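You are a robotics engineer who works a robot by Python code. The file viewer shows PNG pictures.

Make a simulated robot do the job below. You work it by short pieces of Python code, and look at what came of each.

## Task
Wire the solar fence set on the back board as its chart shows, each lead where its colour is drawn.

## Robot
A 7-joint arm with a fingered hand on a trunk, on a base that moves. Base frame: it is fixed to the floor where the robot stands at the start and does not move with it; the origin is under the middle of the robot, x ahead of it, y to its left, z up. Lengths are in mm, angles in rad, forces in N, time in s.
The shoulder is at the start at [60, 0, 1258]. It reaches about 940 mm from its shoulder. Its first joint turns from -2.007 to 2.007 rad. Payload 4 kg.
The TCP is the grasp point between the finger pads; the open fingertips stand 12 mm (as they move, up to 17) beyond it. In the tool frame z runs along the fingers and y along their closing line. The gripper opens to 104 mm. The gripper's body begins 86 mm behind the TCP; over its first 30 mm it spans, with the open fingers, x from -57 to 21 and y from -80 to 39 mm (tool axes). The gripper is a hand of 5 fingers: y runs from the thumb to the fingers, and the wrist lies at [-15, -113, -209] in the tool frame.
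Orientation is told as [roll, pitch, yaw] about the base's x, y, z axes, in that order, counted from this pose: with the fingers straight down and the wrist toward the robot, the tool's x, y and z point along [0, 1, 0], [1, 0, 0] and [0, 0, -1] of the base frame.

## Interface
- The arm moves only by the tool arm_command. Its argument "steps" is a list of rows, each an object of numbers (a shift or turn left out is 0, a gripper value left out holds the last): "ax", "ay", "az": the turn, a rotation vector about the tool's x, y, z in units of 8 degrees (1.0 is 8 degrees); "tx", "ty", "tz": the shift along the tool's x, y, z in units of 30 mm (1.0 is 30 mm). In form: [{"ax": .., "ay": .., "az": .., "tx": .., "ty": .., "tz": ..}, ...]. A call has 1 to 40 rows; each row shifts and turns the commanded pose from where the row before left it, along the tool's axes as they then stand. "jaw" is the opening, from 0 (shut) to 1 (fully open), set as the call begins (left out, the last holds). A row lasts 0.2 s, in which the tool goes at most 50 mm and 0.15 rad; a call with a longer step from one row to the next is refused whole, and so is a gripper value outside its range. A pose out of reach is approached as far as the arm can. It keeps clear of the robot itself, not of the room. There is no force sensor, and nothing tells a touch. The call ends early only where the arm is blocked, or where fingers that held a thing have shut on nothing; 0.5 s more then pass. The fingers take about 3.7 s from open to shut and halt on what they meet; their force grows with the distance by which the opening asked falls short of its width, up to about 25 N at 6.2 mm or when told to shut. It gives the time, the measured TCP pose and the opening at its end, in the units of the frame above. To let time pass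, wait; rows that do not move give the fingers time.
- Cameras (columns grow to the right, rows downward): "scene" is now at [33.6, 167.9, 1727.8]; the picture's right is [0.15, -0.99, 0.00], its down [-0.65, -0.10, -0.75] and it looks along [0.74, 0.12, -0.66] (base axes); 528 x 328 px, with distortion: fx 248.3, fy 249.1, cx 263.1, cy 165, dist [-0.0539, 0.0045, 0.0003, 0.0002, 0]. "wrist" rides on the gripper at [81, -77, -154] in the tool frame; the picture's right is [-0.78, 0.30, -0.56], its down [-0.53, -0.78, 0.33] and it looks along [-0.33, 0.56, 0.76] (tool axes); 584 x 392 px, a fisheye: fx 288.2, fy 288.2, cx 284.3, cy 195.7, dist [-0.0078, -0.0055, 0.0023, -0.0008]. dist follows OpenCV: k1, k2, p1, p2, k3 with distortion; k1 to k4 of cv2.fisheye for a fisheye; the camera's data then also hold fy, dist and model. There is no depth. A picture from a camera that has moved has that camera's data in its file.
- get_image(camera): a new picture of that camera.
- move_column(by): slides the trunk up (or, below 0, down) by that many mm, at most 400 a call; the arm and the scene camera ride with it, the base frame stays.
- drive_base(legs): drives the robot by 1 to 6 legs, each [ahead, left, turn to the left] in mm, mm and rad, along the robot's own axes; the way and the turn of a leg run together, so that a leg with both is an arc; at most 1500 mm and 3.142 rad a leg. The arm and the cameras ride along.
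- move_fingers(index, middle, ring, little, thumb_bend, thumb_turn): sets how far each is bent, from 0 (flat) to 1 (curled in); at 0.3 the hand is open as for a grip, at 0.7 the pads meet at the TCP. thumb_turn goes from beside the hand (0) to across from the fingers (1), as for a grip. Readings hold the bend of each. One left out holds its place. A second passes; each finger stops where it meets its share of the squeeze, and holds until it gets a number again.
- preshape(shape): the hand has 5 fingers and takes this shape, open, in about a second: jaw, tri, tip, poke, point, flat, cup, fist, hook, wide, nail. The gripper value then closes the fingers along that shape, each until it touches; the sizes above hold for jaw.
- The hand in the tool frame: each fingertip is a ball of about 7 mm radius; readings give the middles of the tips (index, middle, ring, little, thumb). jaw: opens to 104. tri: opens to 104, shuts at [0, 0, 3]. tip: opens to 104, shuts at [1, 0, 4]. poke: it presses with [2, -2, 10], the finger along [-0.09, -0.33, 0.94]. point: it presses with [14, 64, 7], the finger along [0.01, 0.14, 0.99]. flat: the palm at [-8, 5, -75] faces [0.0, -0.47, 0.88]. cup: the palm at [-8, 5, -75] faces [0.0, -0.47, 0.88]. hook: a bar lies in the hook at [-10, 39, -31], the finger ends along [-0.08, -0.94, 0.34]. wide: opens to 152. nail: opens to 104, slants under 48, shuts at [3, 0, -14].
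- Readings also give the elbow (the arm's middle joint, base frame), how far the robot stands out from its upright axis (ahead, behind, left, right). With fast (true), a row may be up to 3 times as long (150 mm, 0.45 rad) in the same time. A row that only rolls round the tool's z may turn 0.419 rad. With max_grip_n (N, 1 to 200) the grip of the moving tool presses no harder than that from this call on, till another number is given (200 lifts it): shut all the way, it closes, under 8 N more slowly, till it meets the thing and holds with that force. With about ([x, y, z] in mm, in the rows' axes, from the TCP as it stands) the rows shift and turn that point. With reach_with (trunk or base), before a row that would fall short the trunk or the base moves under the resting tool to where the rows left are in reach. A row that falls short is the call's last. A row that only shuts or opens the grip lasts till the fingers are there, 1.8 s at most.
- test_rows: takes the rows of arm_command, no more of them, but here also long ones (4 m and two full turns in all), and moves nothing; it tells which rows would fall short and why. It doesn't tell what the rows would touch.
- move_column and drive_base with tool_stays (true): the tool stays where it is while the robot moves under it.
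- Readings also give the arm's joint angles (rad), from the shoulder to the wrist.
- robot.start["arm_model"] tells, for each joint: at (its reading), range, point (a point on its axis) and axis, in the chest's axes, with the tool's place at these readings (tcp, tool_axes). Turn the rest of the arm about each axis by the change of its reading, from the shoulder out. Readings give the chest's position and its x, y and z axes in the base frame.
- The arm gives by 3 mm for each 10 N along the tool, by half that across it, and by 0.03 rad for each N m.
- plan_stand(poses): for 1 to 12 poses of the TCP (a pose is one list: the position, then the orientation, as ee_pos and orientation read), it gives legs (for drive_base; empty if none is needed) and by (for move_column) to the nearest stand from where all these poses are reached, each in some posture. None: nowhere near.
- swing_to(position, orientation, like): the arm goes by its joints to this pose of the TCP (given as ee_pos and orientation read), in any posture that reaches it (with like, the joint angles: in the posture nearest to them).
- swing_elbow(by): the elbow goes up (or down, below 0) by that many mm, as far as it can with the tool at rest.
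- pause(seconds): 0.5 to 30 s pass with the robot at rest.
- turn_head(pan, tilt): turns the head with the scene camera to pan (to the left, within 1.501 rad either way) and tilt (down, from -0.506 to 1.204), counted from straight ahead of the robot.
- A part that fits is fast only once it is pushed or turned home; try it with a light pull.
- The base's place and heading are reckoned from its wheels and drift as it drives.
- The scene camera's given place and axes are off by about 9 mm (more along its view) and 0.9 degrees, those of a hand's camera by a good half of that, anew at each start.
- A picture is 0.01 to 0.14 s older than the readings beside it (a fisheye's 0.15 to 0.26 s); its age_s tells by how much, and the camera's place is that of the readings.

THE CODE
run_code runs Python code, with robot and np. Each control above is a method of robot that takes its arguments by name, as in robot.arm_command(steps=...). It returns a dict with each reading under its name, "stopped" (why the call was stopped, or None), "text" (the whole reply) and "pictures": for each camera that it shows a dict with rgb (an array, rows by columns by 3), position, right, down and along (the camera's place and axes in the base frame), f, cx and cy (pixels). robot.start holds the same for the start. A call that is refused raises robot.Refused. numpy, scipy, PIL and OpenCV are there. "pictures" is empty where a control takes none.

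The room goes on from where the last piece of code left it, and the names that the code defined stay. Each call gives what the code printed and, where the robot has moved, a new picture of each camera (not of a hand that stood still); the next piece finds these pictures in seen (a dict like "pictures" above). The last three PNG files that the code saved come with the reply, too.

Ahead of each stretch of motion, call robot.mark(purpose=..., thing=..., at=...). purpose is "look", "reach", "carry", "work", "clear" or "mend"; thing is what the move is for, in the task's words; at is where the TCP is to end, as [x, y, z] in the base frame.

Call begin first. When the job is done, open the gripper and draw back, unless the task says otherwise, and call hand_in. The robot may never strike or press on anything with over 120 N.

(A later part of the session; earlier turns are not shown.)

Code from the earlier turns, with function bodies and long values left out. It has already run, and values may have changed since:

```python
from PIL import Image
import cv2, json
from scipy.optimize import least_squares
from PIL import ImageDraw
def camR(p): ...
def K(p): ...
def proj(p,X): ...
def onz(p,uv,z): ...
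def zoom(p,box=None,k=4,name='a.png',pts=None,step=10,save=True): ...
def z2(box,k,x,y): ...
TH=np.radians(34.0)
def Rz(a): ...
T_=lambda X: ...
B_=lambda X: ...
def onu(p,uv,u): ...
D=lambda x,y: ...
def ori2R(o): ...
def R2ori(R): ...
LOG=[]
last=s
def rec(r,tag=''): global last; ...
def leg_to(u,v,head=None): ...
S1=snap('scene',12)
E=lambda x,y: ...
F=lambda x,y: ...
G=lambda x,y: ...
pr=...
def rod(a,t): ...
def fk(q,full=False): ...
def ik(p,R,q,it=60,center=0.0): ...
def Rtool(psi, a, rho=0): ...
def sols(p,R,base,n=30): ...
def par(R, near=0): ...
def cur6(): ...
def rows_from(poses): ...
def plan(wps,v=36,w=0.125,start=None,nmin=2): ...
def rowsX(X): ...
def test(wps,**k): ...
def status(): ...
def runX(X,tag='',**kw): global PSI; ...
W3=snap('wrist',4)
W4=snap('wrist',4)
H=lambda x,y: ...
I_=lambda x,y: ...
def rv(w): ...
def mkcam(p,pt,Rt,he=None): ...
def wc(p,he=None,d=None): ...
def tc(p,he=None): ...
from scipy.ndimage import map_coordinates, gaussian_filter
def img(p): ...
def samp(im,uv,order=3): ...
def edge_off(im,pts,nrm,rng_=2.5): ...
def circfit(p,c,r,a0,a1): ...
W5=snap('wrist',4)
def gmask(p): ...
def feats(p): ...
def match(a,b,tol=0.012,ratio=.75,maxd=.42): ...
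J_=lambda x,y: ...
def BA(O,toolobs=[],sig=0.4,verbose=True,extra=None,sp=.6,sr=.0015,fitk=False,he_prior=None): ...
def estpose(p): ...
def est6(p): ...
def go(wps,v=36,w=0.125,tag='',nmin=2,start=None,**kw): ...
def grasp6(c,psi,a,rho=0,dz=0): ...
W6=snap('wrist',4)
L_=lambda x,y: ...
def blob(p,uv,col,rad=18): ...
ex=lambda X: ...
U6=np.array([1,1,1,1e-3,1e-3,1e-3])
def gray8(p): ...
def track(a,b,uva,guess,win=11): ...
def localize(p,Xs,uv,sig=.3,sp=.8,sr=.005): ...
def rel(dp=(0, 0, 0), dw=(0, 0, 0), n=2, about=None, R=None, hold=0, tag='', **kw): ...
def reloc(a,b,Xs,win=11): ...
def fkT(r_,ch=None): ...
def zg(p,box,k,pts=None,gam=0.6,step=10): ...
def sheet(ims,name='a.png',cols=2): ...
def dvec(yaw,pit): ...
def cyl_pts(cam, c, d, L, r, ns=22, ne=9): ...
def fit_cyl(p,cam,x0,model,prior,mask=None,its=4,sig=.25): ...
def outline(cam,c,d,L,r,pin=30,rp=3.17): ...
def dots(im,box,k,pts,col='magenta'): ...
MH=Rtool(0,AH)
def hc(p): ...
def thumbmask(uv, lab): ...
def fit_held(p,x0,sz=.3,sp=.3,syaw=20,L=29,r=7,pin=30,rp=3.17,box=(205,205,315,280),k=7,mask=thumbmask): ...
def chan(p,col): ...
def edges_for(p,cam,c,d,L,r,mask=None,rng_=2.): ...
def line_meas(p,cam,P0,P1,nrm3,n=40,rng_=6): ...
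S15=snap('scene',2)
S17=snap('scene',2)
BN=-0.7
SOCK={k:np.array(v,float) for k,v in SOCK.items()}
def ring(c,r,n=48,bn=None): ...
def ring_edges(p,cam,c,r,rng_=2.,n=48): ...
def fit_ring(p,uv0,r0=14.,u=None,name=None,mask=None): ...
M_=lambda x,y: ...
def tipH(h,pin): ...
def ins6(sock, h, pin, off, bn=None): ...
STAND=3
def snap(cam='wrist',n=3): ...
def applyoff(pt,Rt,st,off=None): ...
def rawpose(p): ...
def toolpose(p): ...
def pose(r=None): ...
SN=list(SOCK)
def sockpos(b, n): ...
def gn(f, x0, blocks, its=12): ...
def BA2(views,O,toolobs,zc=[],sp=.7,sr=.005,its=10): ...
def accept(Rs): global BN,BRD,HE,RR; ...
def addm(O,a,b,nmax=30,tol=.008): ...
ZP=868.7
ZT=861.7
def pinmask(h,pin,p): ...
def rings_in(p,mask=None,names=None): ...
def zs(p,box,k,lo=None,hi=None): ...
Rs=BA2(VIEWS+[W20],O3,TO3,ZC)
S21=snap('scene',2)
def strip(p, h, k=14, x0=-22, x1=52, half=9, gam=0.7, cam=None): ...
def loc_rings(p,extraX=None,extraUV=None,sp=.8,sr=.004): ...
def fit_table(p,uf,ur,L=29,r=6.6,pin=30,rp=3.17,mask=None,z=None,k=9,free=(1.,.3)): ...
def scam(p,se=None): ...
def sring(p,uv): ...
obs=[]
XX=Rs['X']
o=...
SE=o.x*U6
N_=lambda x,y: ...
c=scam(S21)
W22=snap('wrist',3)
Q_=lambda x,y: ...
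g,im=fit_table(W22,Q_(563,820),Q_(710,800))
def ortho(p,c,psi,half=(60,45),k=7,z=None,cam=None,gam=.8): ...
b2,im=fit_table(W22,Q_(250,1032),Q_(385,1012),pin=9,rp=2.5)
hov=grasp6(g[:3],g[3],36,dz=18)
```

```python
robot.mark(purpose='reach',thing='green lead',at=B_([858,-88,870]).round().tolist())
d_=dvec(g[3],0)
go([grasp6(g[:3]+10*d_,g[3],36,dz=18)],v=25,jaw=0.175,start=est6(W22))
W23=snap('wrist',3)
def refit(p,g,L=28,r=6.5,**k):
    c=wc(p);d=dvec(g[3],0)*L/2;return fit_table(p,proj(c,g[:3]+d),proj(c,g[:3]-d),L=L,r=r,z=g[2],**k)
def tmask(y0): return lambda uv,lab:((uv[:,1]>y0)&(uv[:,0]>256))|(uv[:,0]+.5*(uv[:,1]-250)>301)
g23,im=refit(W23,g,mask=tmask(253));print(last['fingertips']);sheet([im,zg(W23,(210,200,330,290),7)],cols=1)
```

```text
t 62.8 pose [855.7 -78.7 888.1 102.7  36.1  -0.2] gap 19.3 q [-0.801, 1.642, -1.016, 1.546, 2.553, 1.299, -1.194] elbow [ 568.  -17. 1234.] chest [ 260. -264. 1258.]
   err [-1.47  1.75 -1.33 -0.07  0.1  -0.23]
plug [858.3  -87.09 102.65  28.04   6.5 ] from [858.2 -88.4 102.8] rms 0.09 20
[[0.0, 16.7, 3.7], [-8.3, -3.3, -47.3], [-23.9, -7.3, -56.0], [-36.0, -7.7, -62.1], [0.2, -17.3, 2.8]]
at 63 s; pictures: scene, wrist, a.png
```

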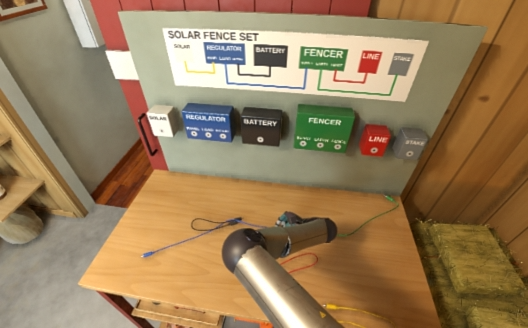

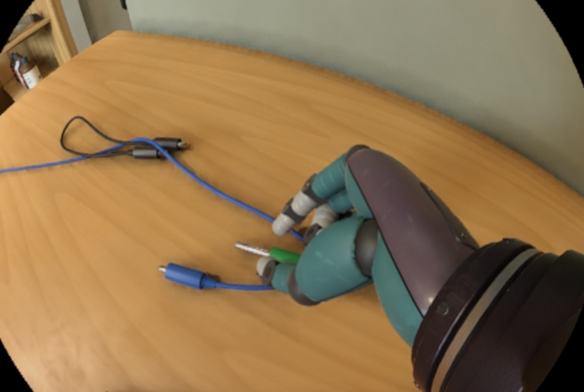

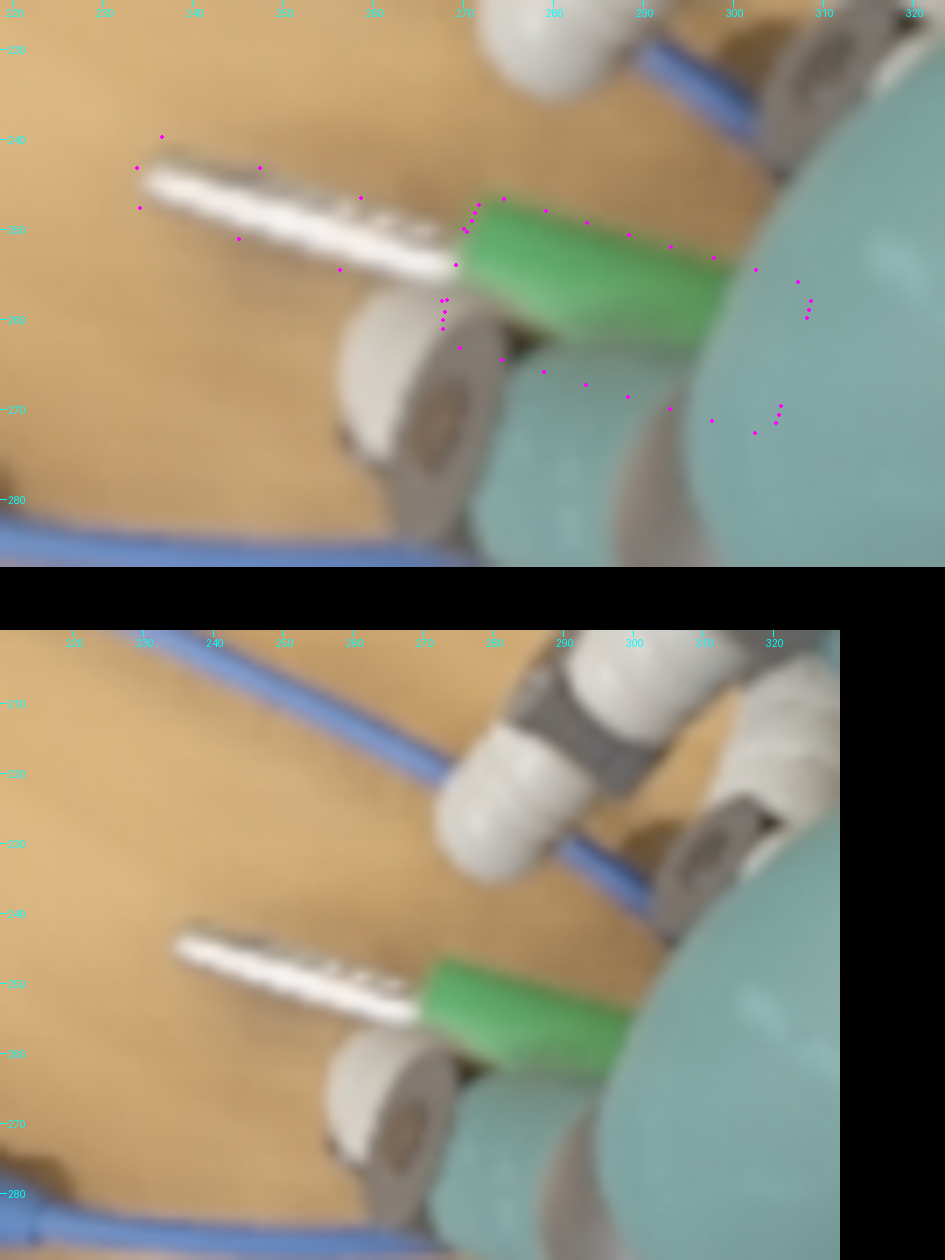

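```python
g=g23;d_=dvec(g[3],0)
go([grasp6(g[:3]+9*d_,g[3],36,dz=2),grasp6(g[:3]+0*d_,g[3],36,dz=0),grasp6(g[:3]-1*d_,g[3],36,dz=-3)],v=6,start=est6(W23))
W24=snap('wrist',2)
rel([0,0,0],n=1,hold=1,jaw=0.0,max_grip_n=11)
W25=snap('wrist',3);print(W24['read']['fingertips'],last['fingertips'])
bx=(205,205,315,280)
sheet([zg(p,bx,7,gam=.8) for p in (W24,W25)])
```

```text
t 64.7 pose [861.8 -89.2 871.2 103.   36.3  -0.4] gap 19.4 q [-0.761, 1.684, -1.009, 1.497, 2.574, 1.304, -1.208] elbow [ 573.  -28. 1218.] chest [ 260. -263. 1258.]
   err [ 2.15  0.75  2.77  0.32  0.33 -0.4 ]
t 66.3 pose [861.8 -90.6 871.5 102.8  36.3  -0.4] gap 4.0 q [-0.761, 1.682, -1.011, 1.499, 2.574, 1.302, -1.21] elbow [ 572.  -29. 1217.] chest [ 260. -263. 1258.]
[[0.6, 15.1, 4.6], [-8.3, -3.3, -47.3], [-23.9, -7.3, -56.0], [-36.0, -7.7, -62.1], [1.6, -16.8, 3.0]] [[1.1, 10.8, 5.4], [-8.7, -4.6, -53.6], [-25.0, -8.0, -62.0], [-36.2, -7.5, -68.4], [2.3, -12.1, 3.5]]
at 66 s; pictures: scene, wrist, a.png
```

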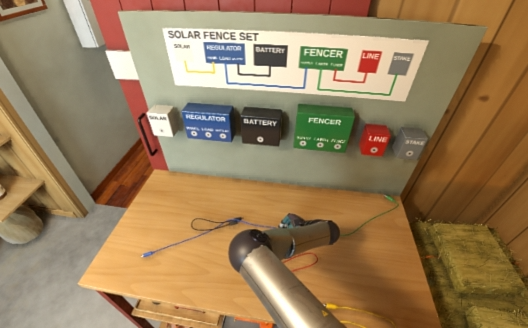

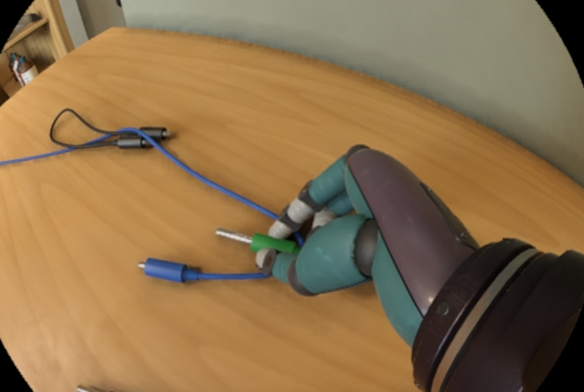

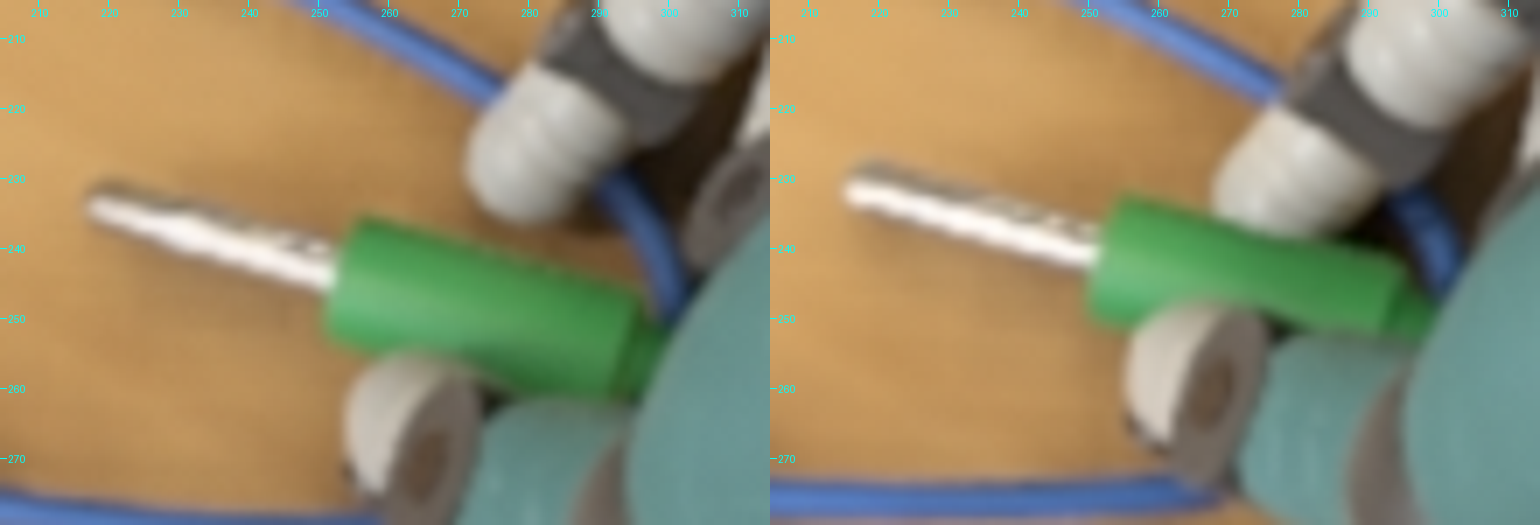

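```python
def fit_multi(items,x0,prior,its=3):
    md=lambda x:(x[:3],dvec(x[3],x[4]),x[5],x[6]);n=len(items);x=np.r_[x0,np.zeros(2*n)]
    for it in range(its):
        Es=[]
        for k,(p,mask) in enumerate(items):
            c=wc(p);c['cx']+=x[7+2*k];c['cy']+=x[8+2*k];Es.append((wc(p),)+edges_for(p,c,*md(x),mask=mask,rng_=2.5 if it==0 else 1.5))
        f=lambda x:np.concatenate([(((proj(c,cyl_pts(c,*md(x))[0])+x[7+2*k:9+2*k]-E_)*nn).sum(1)/.25)[ok] for k,(c,E_,nn,ok) in enumerate(Es)]+[x[7:]/.7,(x[:7]-x0)/prior])
        o=least_squares(f,x,loss='soft_l1');x=o.x
    print(x[:7].round(2),'sd',np.sqrt(np.diag(np.linalg.inv(o.jac.T@o.jac)))[:7].round(2),x[7:].round(1));return x
pri=np.array([5,5,5,10,10,1,.5])
fit_multi([(W3,None),(W4,None),(W5,None)],np.array([729,218.8,868.7,240,0,28,6.5]),pri)
fit_multi([(W3,None),(W4,None),(W6,None)],np.array([694.5,238.3,868.7,240,0,28,6.5]),pri)
COL='b'
fit_multi([(W3,None),(W4,None),(W6,None)],np.array([639,439.9,868.3,166,0,27,6.5]),pri)
fit_multi([(W3,None),(W4,None),(W6,None)],np.array([627,401.8,868.3,166,0,27,6.5]),pri)
fit_multi([(W22,None),(W23,None),(W24,None)],np.r_[b2[:4],0,27,6.5],pri)
COL='g'
fit_multi([(W22,None),(W23,tmask(253)),(W24,tmask(252))],np.r_[g[:4],0,28,6.5],pri)
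ims=[]
for p in (W3,W4,W5):
    md=lambda x:(np.r_[x[:2],ZP],dvec(x[2],0),x[3],x[4])
    x,E_,e=fit_cyl(p,wc(p),[729.2,218.7,240.5,29,7],md,lambda x:[]);print(x,e,(wc(p)['position']-md(x)[0])@Rz(np.radians(240)))
    ims.append(strip(p,np.r_[x[:2],ZP,240,0],k=11,cam=wc(p)))
for p,m in((W22,None),(W23,tmask(253)),(W24,tmask(252))):
    x,_=refit(p,g,mask=m);ims.append(strip(p,np.r_[x[:3],102.8,0],k=11,cam=wc(p)));print((wc(p)['position']-x[:3])@Rz(np.radians(102.8)))
sheet(ims)
```

```text
[729.92 218.49 876.38 239.8    0.24  28.17   6.6 ] sd [0.77 0.76 2.84 0.21 0.98 0.3  0.07] [-1.9  0.6 -1.6  0.7  0.8  0.2]
[694.93 238.48 868.53 239.85   1.8   28.36   6.68] sd [0.51 0.42 1.33 0.26 0.75 0.18 0.04] [-0.   0.1  0.   0.2 -0.  -0.1]
[638.24 441.45 868.1  172.46  13.23  28.39   5.74] sd [0.84 1.49 1.84 1.07 1.38 0.24 0.05] [ 0.2  0.3 -0.4 -0.4 -0.1  0.6]
[626.68 401.54 870.57 160.79  -3.87  27.12   5.62] sd [0.91 1.23 1.57 0.61 0.97 0.23 0.04] [ 0.4 -0.3 -0.2 -0.4 -0.1  0.1]
[804.9  -29.34 872.1  107.29  -3.6   25.75   6.58] sd [0.69 1.67 3.51 0.76 2.72 0.42 0.12] [-0.2  0.  -0.9 -1.1  2.3  1.1]
[858.74 -87.87 867.54 102.96   0.14  28.21   6.55] sd [0.99 0.77 2.51 0.72 1.71 0.39 0.08] [ 0.2  0.2 -1.1 -0.6  0.6  0.2]
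[728.74  218.526 240.18   29.107   6.556] 0.13055411294433814 [ 33.814 -97.459 427.613]
[729.217 218.38  240.123  28.105   6.685] 0.11806833052318594 [ 70.021  16.699 333.486]
[728.573 218.963 239.537  29.199   6.908] 0.171610794757512 [-29.933  42.32  238.059]
plug [858.2  -88.36 102.85  28.04   6.5 ] from [858.3 -87.1 102.7] rms 0.09 61
[-38.8    88.317 276.003]
plug [858.3  -87.07 102.67  28.     6.5 ] from [858.3 -87.1 102.7] rms 0.1 20
[-20.612  82.327 198.501]
plug [858.4  -88.64 102.97  28.06   6.5 ] from [858.3 -87.1 102.7] rms 0.14 38
[-31.883  79.626 180.184]
at 66 s; pictures: a.png
```

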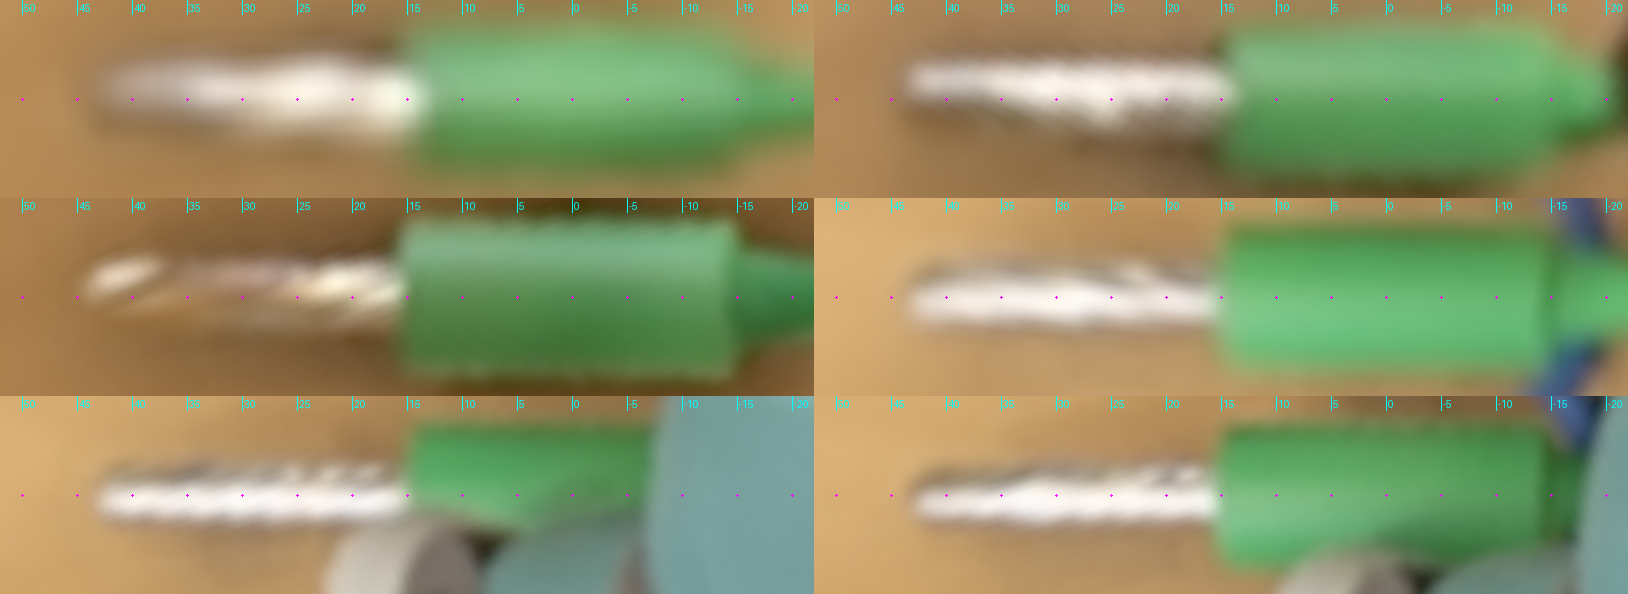

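```python
def hmask(uv,lab): return ((uv[:,1]>245.5+np.abs(uv[:,0]-266)*0.12)&(uv[:,0]>254.5))|(uv[:,0]+.5*(uv[:,1]-250)>300)
z25=ZP-est6(W25)[2];print(z25)
h25,i1=fit_held(W25,[3,1,z25,0,0],L=28,r=6.5,mask=hmask)
c0=cur6()
wps=[c0+[0,0,45,0,0,0],[790,-190,1150,90,36,8],[660,-330,1400,75,36,25]]
t=test(wps+[[860,-240,1230,15,36,3],[985,-212,1160,0,36,0],[1065,-212,1160,0,36,0]])
if 'would fall short' not in t:
    robot.mark(purpose='carry',thing='green lead',at=B_([1060,-212,1160]).round().tolist())
    go(wps)
    S26=snap('scene',3);W26=snap('wrist',3);print(last['fingertips'])
    h26,i2=fit_held(W26,h25,L=28,r=6.5,mask=hmask)
    pt,Rt=estpose(W26);uv=proj(scam(S26),pt).round().astype(int);b_=(uv[0]-40,uv[1]-25,uv[0]+25,uv[1]+20)
    pts=outline(scam(S26),pt+Rt@MH.T@h26[:3],Rt@MH.T@dvec(*h26[3:5]),28,6.5)
    sheet([i1,i2,zg(S26,b_,12,gam=.8),dots(zg(S26,b_,12,gam=.8),b_,12,pts)])
```

```text
-3.85914545693322
held [ 3.3   0.47 -3.83  1.68  0.02 28.71  6.5 ] rms 0.29 38 tip [47.28  1.76 -3.81]
35 rows: every row is in reach
fingertips at the last pose, as now bent (base frame): [[1007.0, 416.0, 1152.0], [963.0, 405.0, 1194.0], [946.0, 399.0, 1191.0], [935.0, 392.0, 1189.0], [994.0, 436.0, 1153.0]]
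t 71.2 pose [ 661.1 -329.3 1399.8   75.    35.6   25.3] gap 5.4 q [-0.96, 0.436, -1.946, 1.682, 0.963, 1.733, -0.349] elbow [ 405. -149. 1576.] chest [ 260. -264. 1260.]
   err [ 1.1   0.69 -0.2   0.01 -0.36  0.27]
[[1.1, 10.8, 5.4], [-7.7, -3.3, -56.7], [-24.9, -5.0, -64.8], [-37.5, -5.3, -69.8], [2.0, -12.3, 3.5]]
held [ 2.66  0.99 -3.81 -0.58  0.03 28.42  6.46] rms 0.19 37 tip [46.66  0.55 -3.78]
at 71 s; pictures: scene, wrist, a.png
```

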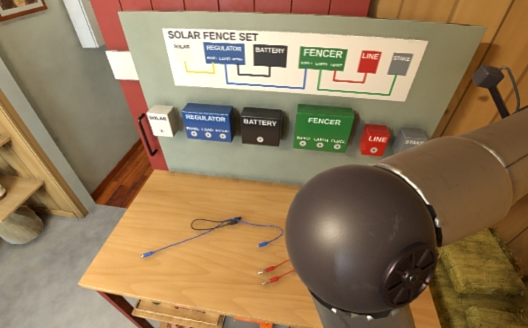

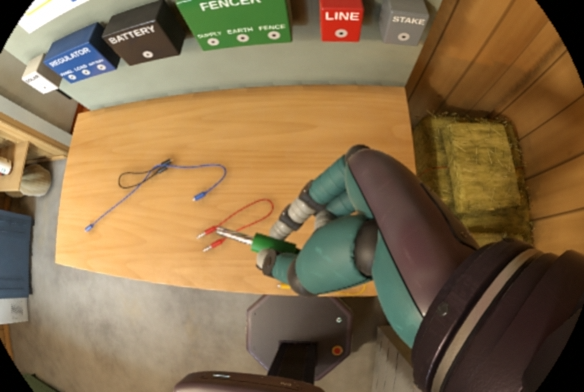

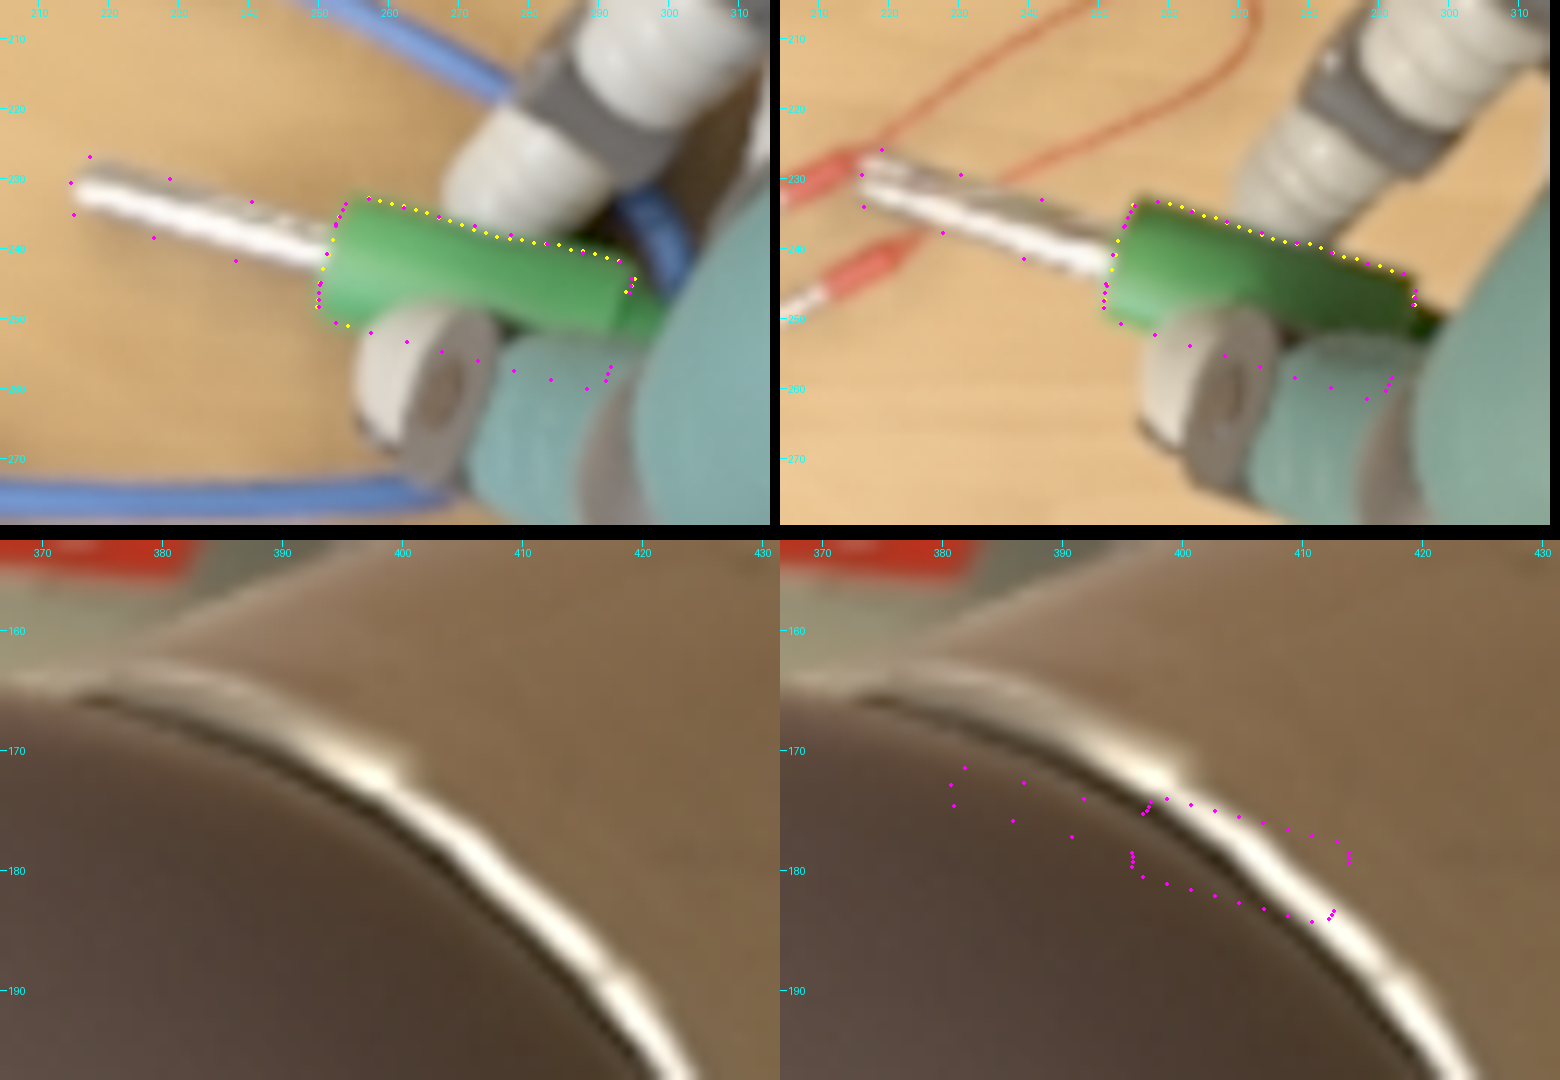

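```python
def chestT():
    Cx=np.array(last['chest axes']).T;return applyoff(T_(last['chest position']),Rz(-TH)@Cx,STAND)
def simq(X,q=None):
    cp,cR=chestT();q=np.array(last['joint angles']) if q is None else q
    for x in X: q,e=ik(cR.T@(x[:3]-cp),cR.T@Rtool(*x[3:]),q,20)
    P=fk(q,True)[2]@cR.T+cp;return q,P[1],P[3],P[5]
def segd(a,b,c,d):
    A_=np.linspace(a,b,60);B__=np.linspace(c,d,60);return np.linalg.norm(A_[:,None]-B__[None],axis=2).min()
cs=scam(S26)['position'];print(cs)
for w in ([800,-200,1370,75,36,25],[780,-170,1380,80,36,25],[760,-150,1390,85,36,25],[820,-190,1370,80,36,30],[850,-212,1350,80,36,30]):
    q,sh,el,wr=simq(plan([w]));print(w,el.round(),segd(cs,w[:3],sh,el).round(),segd(cs,w[:3],el,wr).round(),np.linalg.norm(cs-w[:3]).round(),q.round(2))
```

```text
[ 295.048 -106.634 1722.068]
[800, -200, 1370, 75, 36, 25] [ 456. -108. 1537.] 70.0 18.0 623.0 [-0.9   0.66 -1.6   1.5   1.23  1.57 -0.04]
[780, -170, 1380, 80, 36, 25] [ 437.  -97. 1538.] 76.0 22.0 597.0 [-1.    0.65 -1.66  1.51  1.22  1.61 -0.06]
[760, -150, 1390, 85, 36, 25] [ 422.  -93. 1541.] 79.0 25.0 573.0 [-1.07  0.64 -1.7   1.52  1.21  1.65 -0.09]
[820, -190, 1370, 80, 36, 30] [ 490. -127. 1529.] 55.0 22.0 638.0 [-0.73  0.7  -1.44  1.32  1.23  1.67 -0.  ]
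[850, -212, 1350, 80, 36, 30] [ 521. -145. 1516.] 46.0 23.0 676.0 [-0.58  0.75 -1.33  1.24  1.26  1.66 -0.02]
at 71 s; pictures: none, as the robot has not moved
```

```python
h26,i2=fit_held(W26,[2.7,0,-6.3,-.5,0],L=28,r=6.5,mask=hmask);hG=h26.copy();hG[5]=28.3
go([[860,-240,1230,15,36,3],ins6(SOCK['earth'],hG,30,35)])
W27=snap('wrist',3)
rings_in(W27,pinmask(hG,30,W27));loc_rings(W27)
h27,i1=fit_held(W27,h26,L=28,r=6.5,mask=hmask);print(last['fingertips'])
print('to face',(ins6(SOCK['earth'],h27,30,0)-est6(W27)).round(2))
sheet([i2,i1])
```

```text
held [ 3.09 -0.14 -6.27 -0.51  0.01 28.82  6.52] rms 0.2 37 tip [47.08 -0.53 -6.26]
t 75.8 pose [ 993.1 -209.4 1159.2   -0.3   35.9   -0.3] gap 4.2 q [-0.92, 1.651, -1.876, 1.241, 1.232, 1.122, 1.552] elbow [ 534.   10. 1231.] chest [ 262. -263. 1258.]
   err [-0.99  1.77 -3.95 -0.38 -0.12 -0.34]
supply uv [138.82 285.94] v,z,r [-148.26 1154.57   12.41] rms 0.08 48
earth uv [178.81 211.88] v,z,r [-214.5  1154.22   12.44] rms 0.12 48
fence uv [214.51 153.2 ] v,z,r [-280.77 1154.     12.41] rms 0.11 48
line uv [266.61  77.26] v,z,r [-419.11 1153.3    12.77] rms 0.22 47
stake uv [295.9   38.57] v,z,r [-552.62 1152.86   12.17] rms 0.35 45
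d [ 1.19  1.48  0.5  -1.06 -1.71  1.91]
held [ 2.72  0.02 -6.25 -0.84  0.02 28.85  6.4 ] rms 0.31 37 tip [46.72 -0.62 -6.23]
[[0.9, 10.8, 4.4], [-8.2, -2.6, -59.2], [-25.7, -4.6, -64.5], [-36.6, -5.0, -71.0], [1.9, -12.2, 3.5]]
to face [34.54 -3.38  3.31  0.57  0.08  0.28]
at 76 s; pictures: scene, wrist, a.png
```

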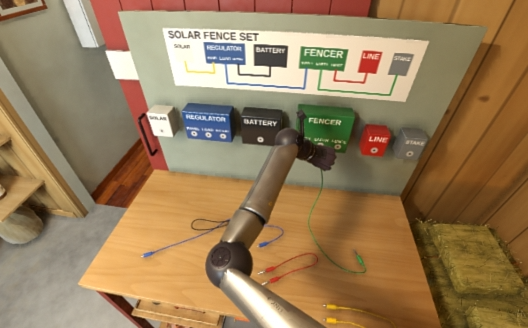

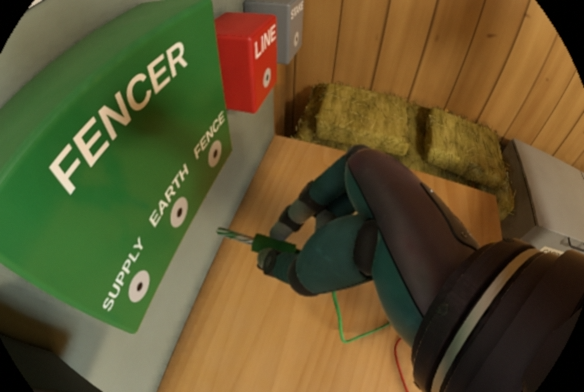

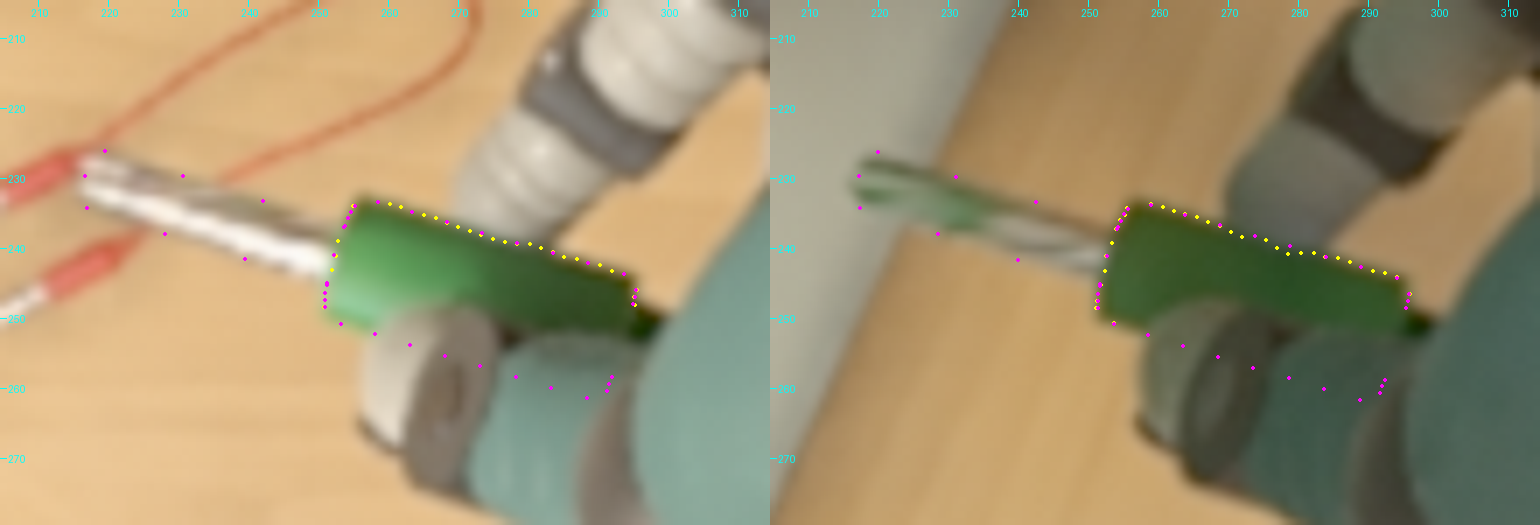

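```python
hG=h27.copy();PIN=30.8
def look(sock,h,pin,n=3):
    p=snap('wrist',n);rings_in(p,pinmask(h,pin,p),[k for k in SN if abs(SOCK[k][1]-SOCK[sock][1])<160]);loc_rings(p)
    print('to face',(ins6(SOCK[sock],h,pin,0)-est6(p)).round(2),p['read']['fingertips'][0],p['read']['fingertips'][4]);return p
def show(p,h,pin,box=(195,205,305,270),k=7,rp=3.17): return dots(zg(p,box,k),box,k,outline(hc(p),h[:3],dvec(*h[3:5]),h[5],h[6],pin,rp))
robot.mark(purpose='work',thing='green lead into EARTH',at=B_(ins6(SOCK['earth'],hG,30,-30)[:3]).round().tolist())
go([ins6(SOCK['earth'],hG,PIN,14),ins6(SOCK['earth'],hG,PIN,4)],v=12,start=est6(W27))
W28=look('earth',hG,PIN)
go([ins6(SOCK['earth'],hG,PIN,-1.2)],v=3,start=est6(W28))
W29=look('earth',hG,PIN)
sheet([show(W28,hG,PIN),show(W29,hG,PIN),zs(W28,(198,212,236,246),20),zs(W29,(198,212,236,246),20)])
```

```text
t 77.3 pose [1025.3 -213.5 1164.9    0.2   36.2    0.3] gap 4.0 q [-0.834, 1.62, -1.871, 1.112, 1.22, 1.121, 1.593] elbow [ 557.  -10. 1242.] chest [ 262. -263. 1258.]
   err [ 0.98 -1.87  1.77 -0.19  0.23  0.34]
supply uv [172.84 308.21] v,z,r [-147.07 1159.03   12.14] rms 0.08 48
earth uv [210.67 229.64] v,z,r [-211.74 1158.96   12.03] rms 0.13 41
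fence uv [243.73 166.71] v,z,r [-276.5  1158.65   12.06] rms 0.16 48
d [-1.02  0.76  0.28  0.1  -0.76  1.4 ]
to face [ 4.92  0.64 -2.1   0.06 -0.18 -0.36] [0.9, 10.8, 4.4] [1.9, -12.2, 3.5]
t 78.5 pose [1030.5 -213.1 1161.2    0.8   35.9   -0.3] gap 4.1 q [-0.815, 1.62, -1.869, 1.077, 1.213, 1.119, 1.597] elbow [ 561.  -16. 1242.] chest [ 262. -263. 1258.]
   err [ 0.97 -1.44 -1.93  0.39 -0.11 -0.34]
supply uv [180.86 310.11] v,z,r [-147.91 1153.87   12.45] rms 0.11 48
earth uv [219.81 230.06] v,z,r [-214.27 1153.84   12.35] rms 0.16 35
fence uv [253.17 166.64] v,z,r [-281.15 1153.25   12.28] rms 0.18 48
d [ 1.05  1.13  0.61  2.57 -0.51  2.74]
to face [-3.09  0.22  0.26 -0.54  0.19  0.15] [1.4, 11.0, 4.9] [1.9, -12.2, 3.5]
at 79 s; pictures: scene, wrist, a.png
```

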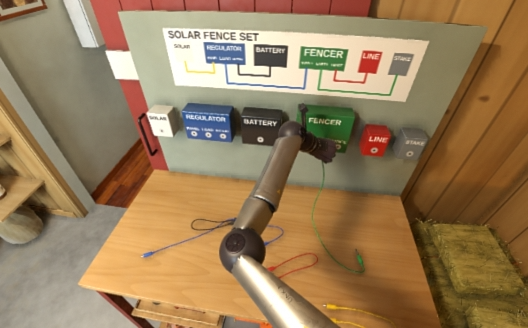

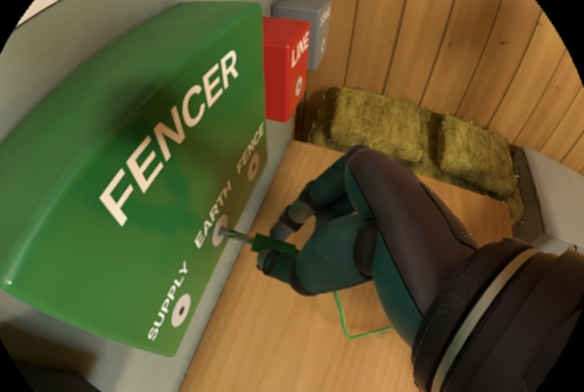

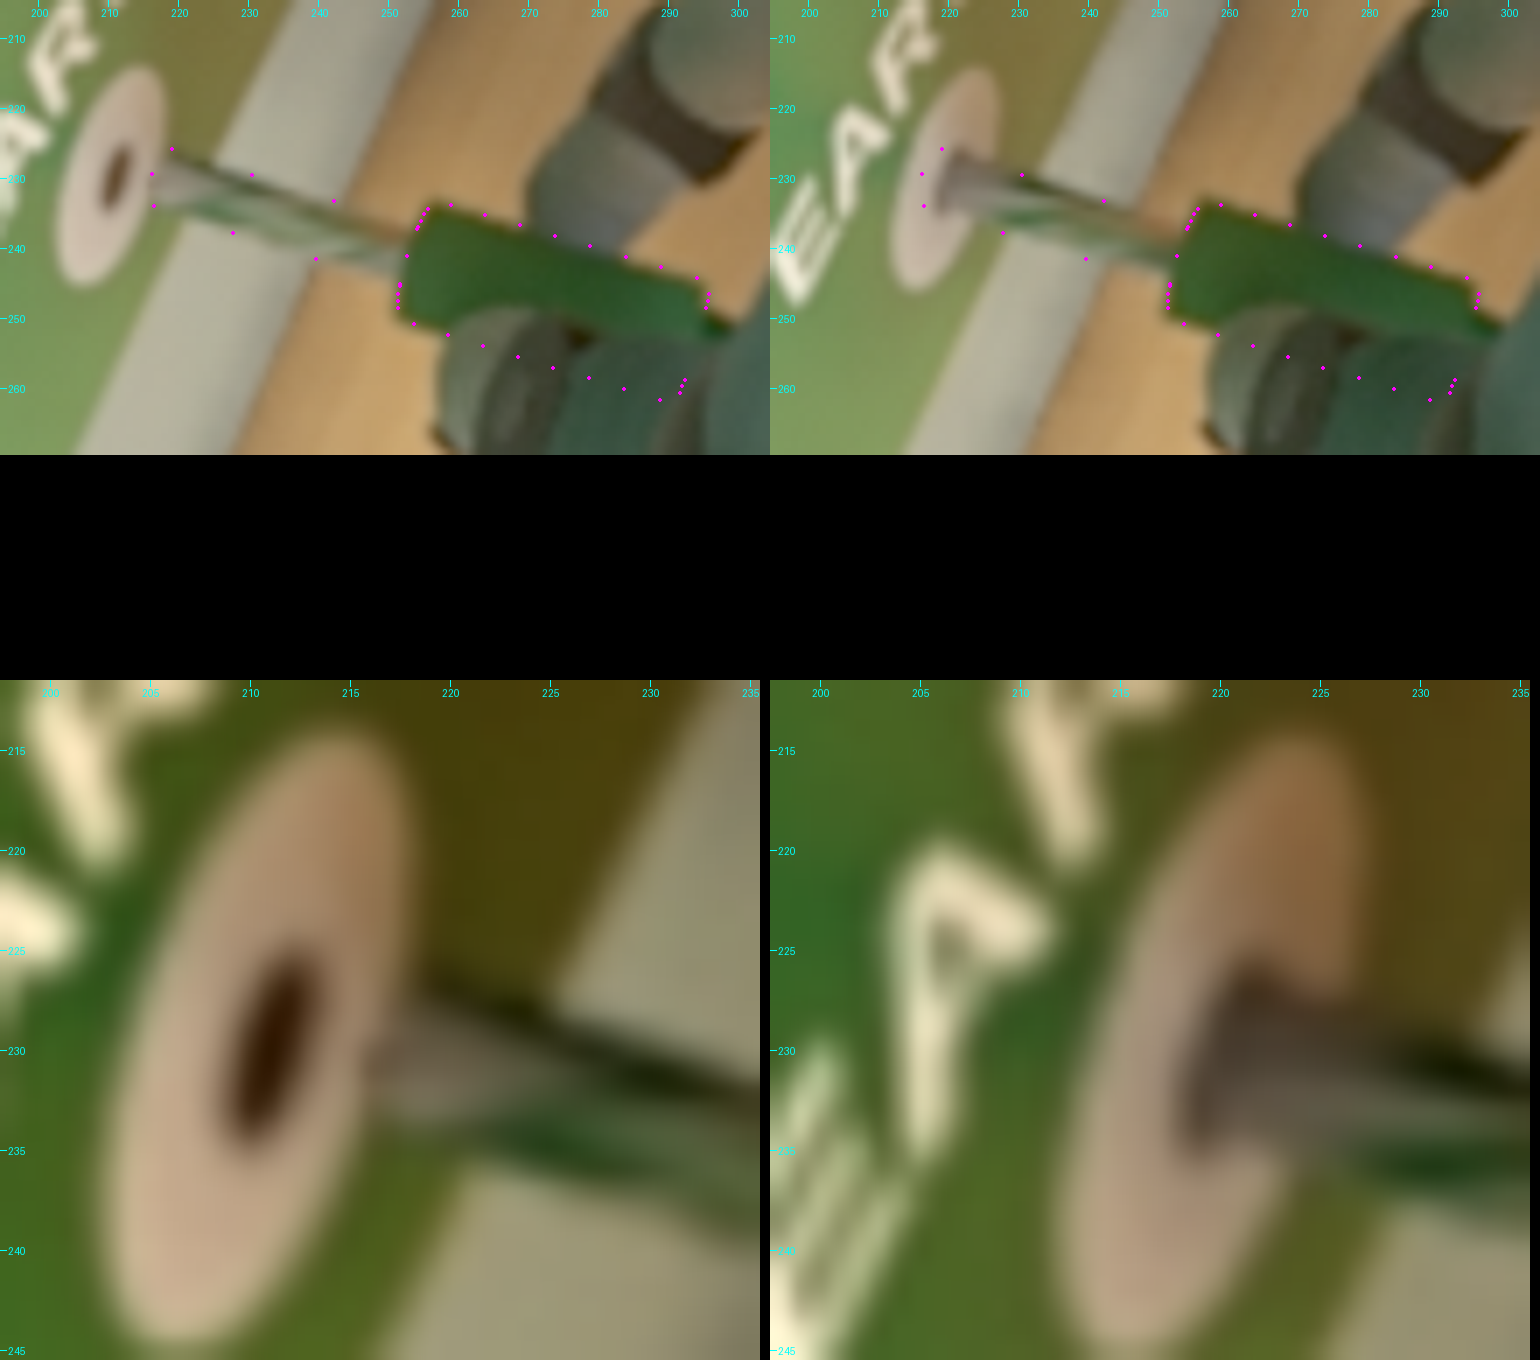

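```python
import io,contextlib
def quiet(f,*a,**k):
    with contextlib.redirect_stdout(io.StringIO()): return f(*a,**k)
def bodymask(h,pin,p):
    c=hc(p);m1=pinmask(h,pin,p);a=proj(c,tipH(h,0));b=proj(c,h[:3]);t_=(b-a)/np.linalg.norm(b-a)
    return lambda E_: m1(E_)|(((E_-a)@t_>-4)&(np.abs((E_-a)@[-t_[1],t_[0]])<12))
def check(sock,h,pin,n=2):
    p=snap('wrist',n);quiet(rings_in,p,bodymask(h,pin,p),[k for k in SN if abs(SOCK[k][1]-SOCK[sock][1])<160]);quiet(loc_rings,p)
    hh,_=quiet(fit_held,p,h,L=h[5],r=h[6],mask=hmask);p['h']=hh
    p['tf']=ins6(SOCK[sock],h,pin,0)-est6(p)
    print('t',last['t'],'to face',p['tf'].round(2),'plug shift',(hh-h).round(2),p['read']['fingertips'][0],p['read']['fingertips'][4]);return p
nB=dvec(BN,0);ims=[]
for stp in (7,9):
    quiet(rel,nB*stp,n=3);p=check('earth',hG,PIN);ims.append(show(p,hG,PIN))
    if abs(p['h'][0]-hG[0])>1.3: quiet(rel,-nB*2.5,n=1);print('relieved');break
W30=p;sheet(ims)
```

```text
t 79.8 to face [-8.47  0.1   0.2  -0.42  0.33  0.21] plug shift [-0.83  0.13 -0.02 -0.84  0.01 -0.21 -0.01] [0.8, 10.8, 4.7] [0.5, -11.4, 3.2]
t 81.0 to face [-13.14   0.35  -1.38  -0.19   0.25   0.13] plug shift [-0.04  0.5  -0.    0.26  0.01  0.   -0.  ] [1.4, 9.5, 4.8] [-1.9, -10.9, 2.7]
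at 81 s; pictures: scene, wrist, a.png
```

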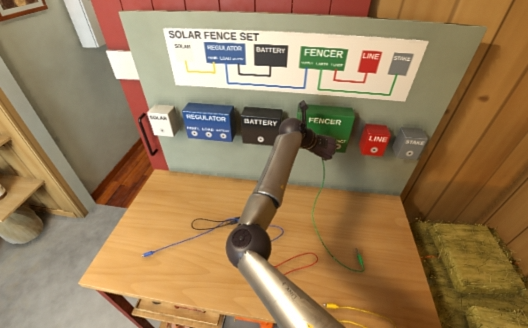

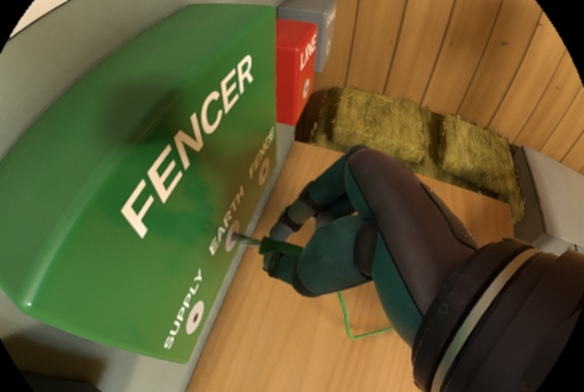

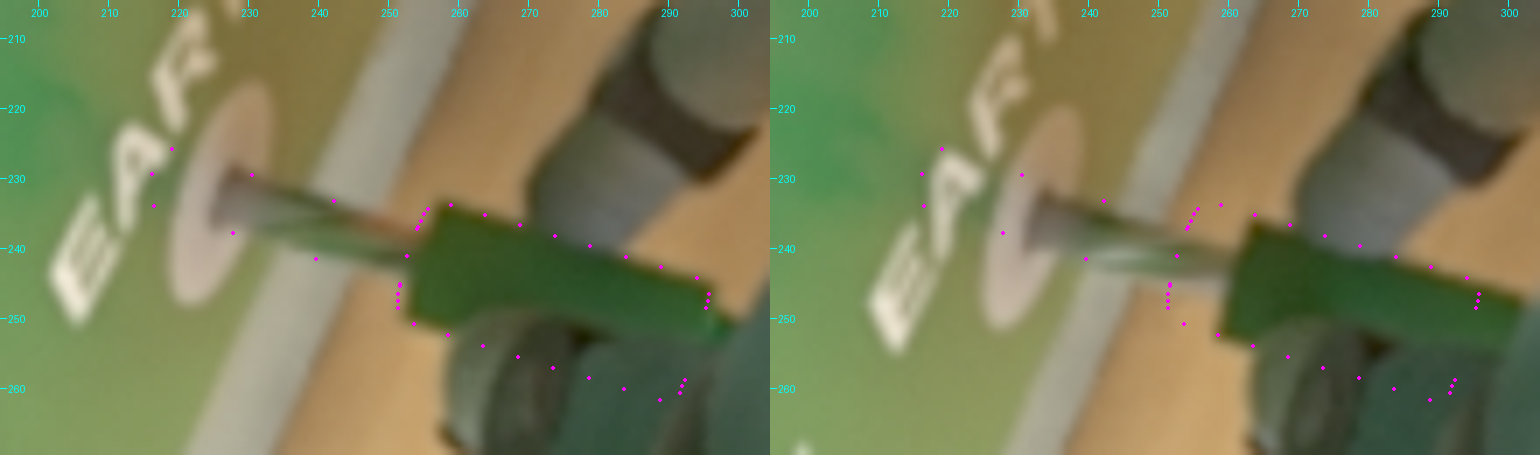

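```python
robot.mark(purpose='mend',thing='green lead in EARTH',at=B_([1036,-212,1162]).round().tolist())
rel(-nB*6.5,n=2)
h31=hG+[-4,0,0,0,0,0,0]
W31=check('earth',h31,PIN,3)
for t_,r_ in LOG[-7:]: print(r_['t'],T_(r_['chest position']).round(1),T_(r_['chest axes'][2])*1000,T_(r_['ee_pos']).round(1),fk(r_['joint angles'])[0].round(1),r_['finger_gap'])
sheet([show(W30,hG,PIN,box=(205,210,315,275)),show(W31,hG,PIN,box=(205,210,315,275))])
```

```text
t 81.7 pose [1038.6 -213.9 1162.4    0.6   36.    -0.2] gap 3.5 q [-0.784, 1.618, -1.883, 1.025, 1.216, 1.136, 1.621] elbow [ 570.  -21. 1240.] chest [ 260. -263. 1257.]
t 81.7 to face [-7.77  0.5  -1.09 -0.23  0.17  0.11] plug shift [-0.39  0.8  -0.    1.04  0.01  0.   -0.01] [1.9, 10.3, 5.4] [-0.6, -11.5, 2.9]
71.2 [ 260.4 -264.5 1259.8] [   0.891    0.605 1000.   ] [ 659.2 -322.4 1399.8] [399.9 -52.2 141.8] 5.4
75.8 [ 261.9 -262.7 1258.2] [   1.813    1.793 1000.   ] [ 992.  -204.8 1159.2] [730.3  68.3 -97.4] 4.2
77.3 [ 262.1 -262.8 1258.2] [   2.061    1.625 1000.   ] [1024.2 -209.1 1164.9] [760.4  64.  -91.7] 4.0
78.5 [ 262.1 -262.8 1258.2] [   2.034    1.764 1000.   ] [1029.4 -208.7 1161.2] [767.3  64.5 -94.3] 4.1
79.8 [ 259.6 -263.3 1257.7] [   1.396    1.712 1000.   ] [1034.2 -208.  1162.3] [773.1  64.7 -93.7] 4.7
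81.0 [ 257.8 -262.9 1257.7] [  -0.212    1.832 1000.   ] [1039.9 -209.2 1163.1] [779.8  64.7 -93. ] 3.4
81.7 [ 259.7 -262.6 1257.4] [   0.87     1.826 1000.   ] [1037.5 -209.6 1162.4] [776.2  64.5 -92.9] 3.5
at 82 s; pictures: scene, wrist, a.png
```

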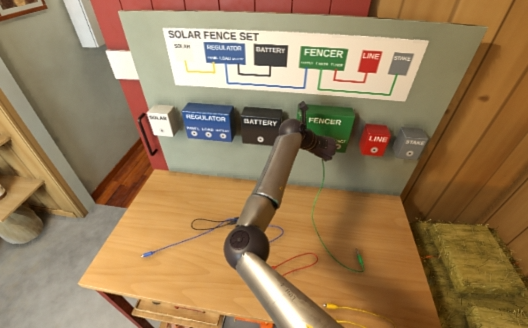

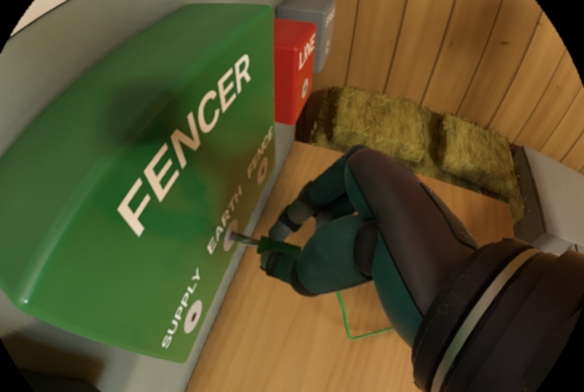

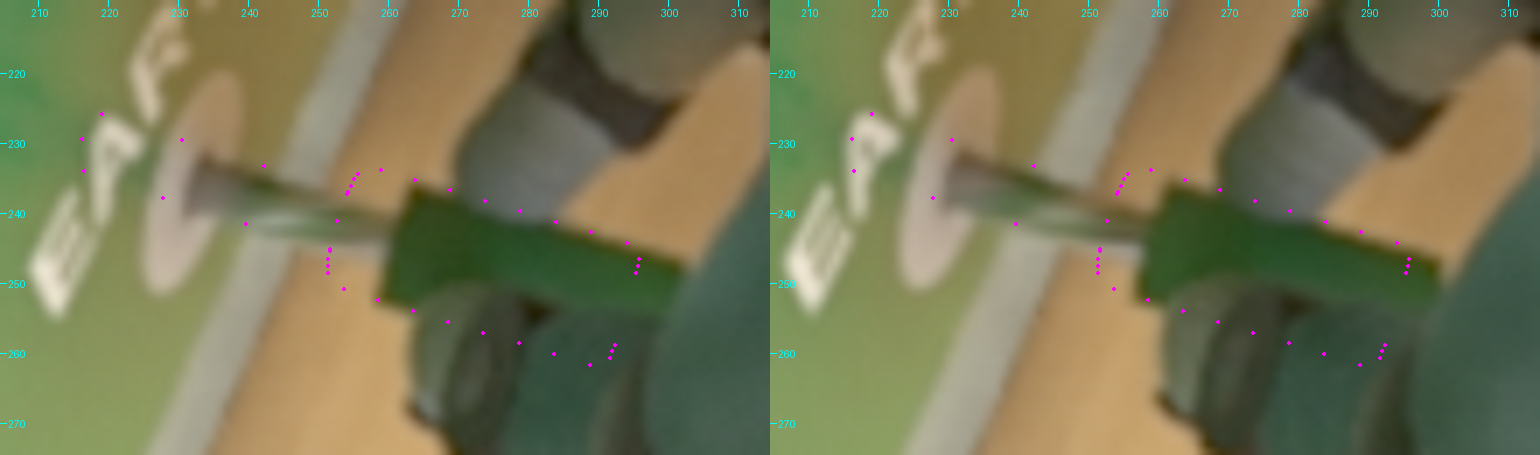

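```python
def tilt(): return float(T_(last['chest axes'][2])[0]*1000)
ims=[show(W31,hG,PIN,box=(205,210,315,275))];h=W31['h'].copy()
for i in range(2):
    quiet(rel,[0,0,-1.6],n=2);p=check('earth',h31,PIN);print('tilt',tilt(),last['finger_gap']);ims.append(show(p,hG,PIN,box=(205,210,315,275)))
    if tilt()>1.6: break
W32=p;sheet(ims)
```

```text
t 82.3 to face [-6.89  0.48 -0.36 -0.36  0.02  0.03] plug shift [ 1.08  0.61 -0.04 -0.03  0.07 -0.78 -0.04] [1.9, 10.3, 5.4] [-0.6, -11.5, 2.9]
tilt 0.7308514875724024 3.5
t 82.9 to face [-6.75  0.38 -0.11 -0.36 -0.02  0.11] plug shift [ 1.07  0.7  -0.03  0.44  0.04 -0.8  -0.02] [1.9, 10.3, 5.4] [1.5, -10.9, 3.1]
tilt 0.8137552448279066 3.5
at 83 s; pictures: scene, wrist, a.png
```

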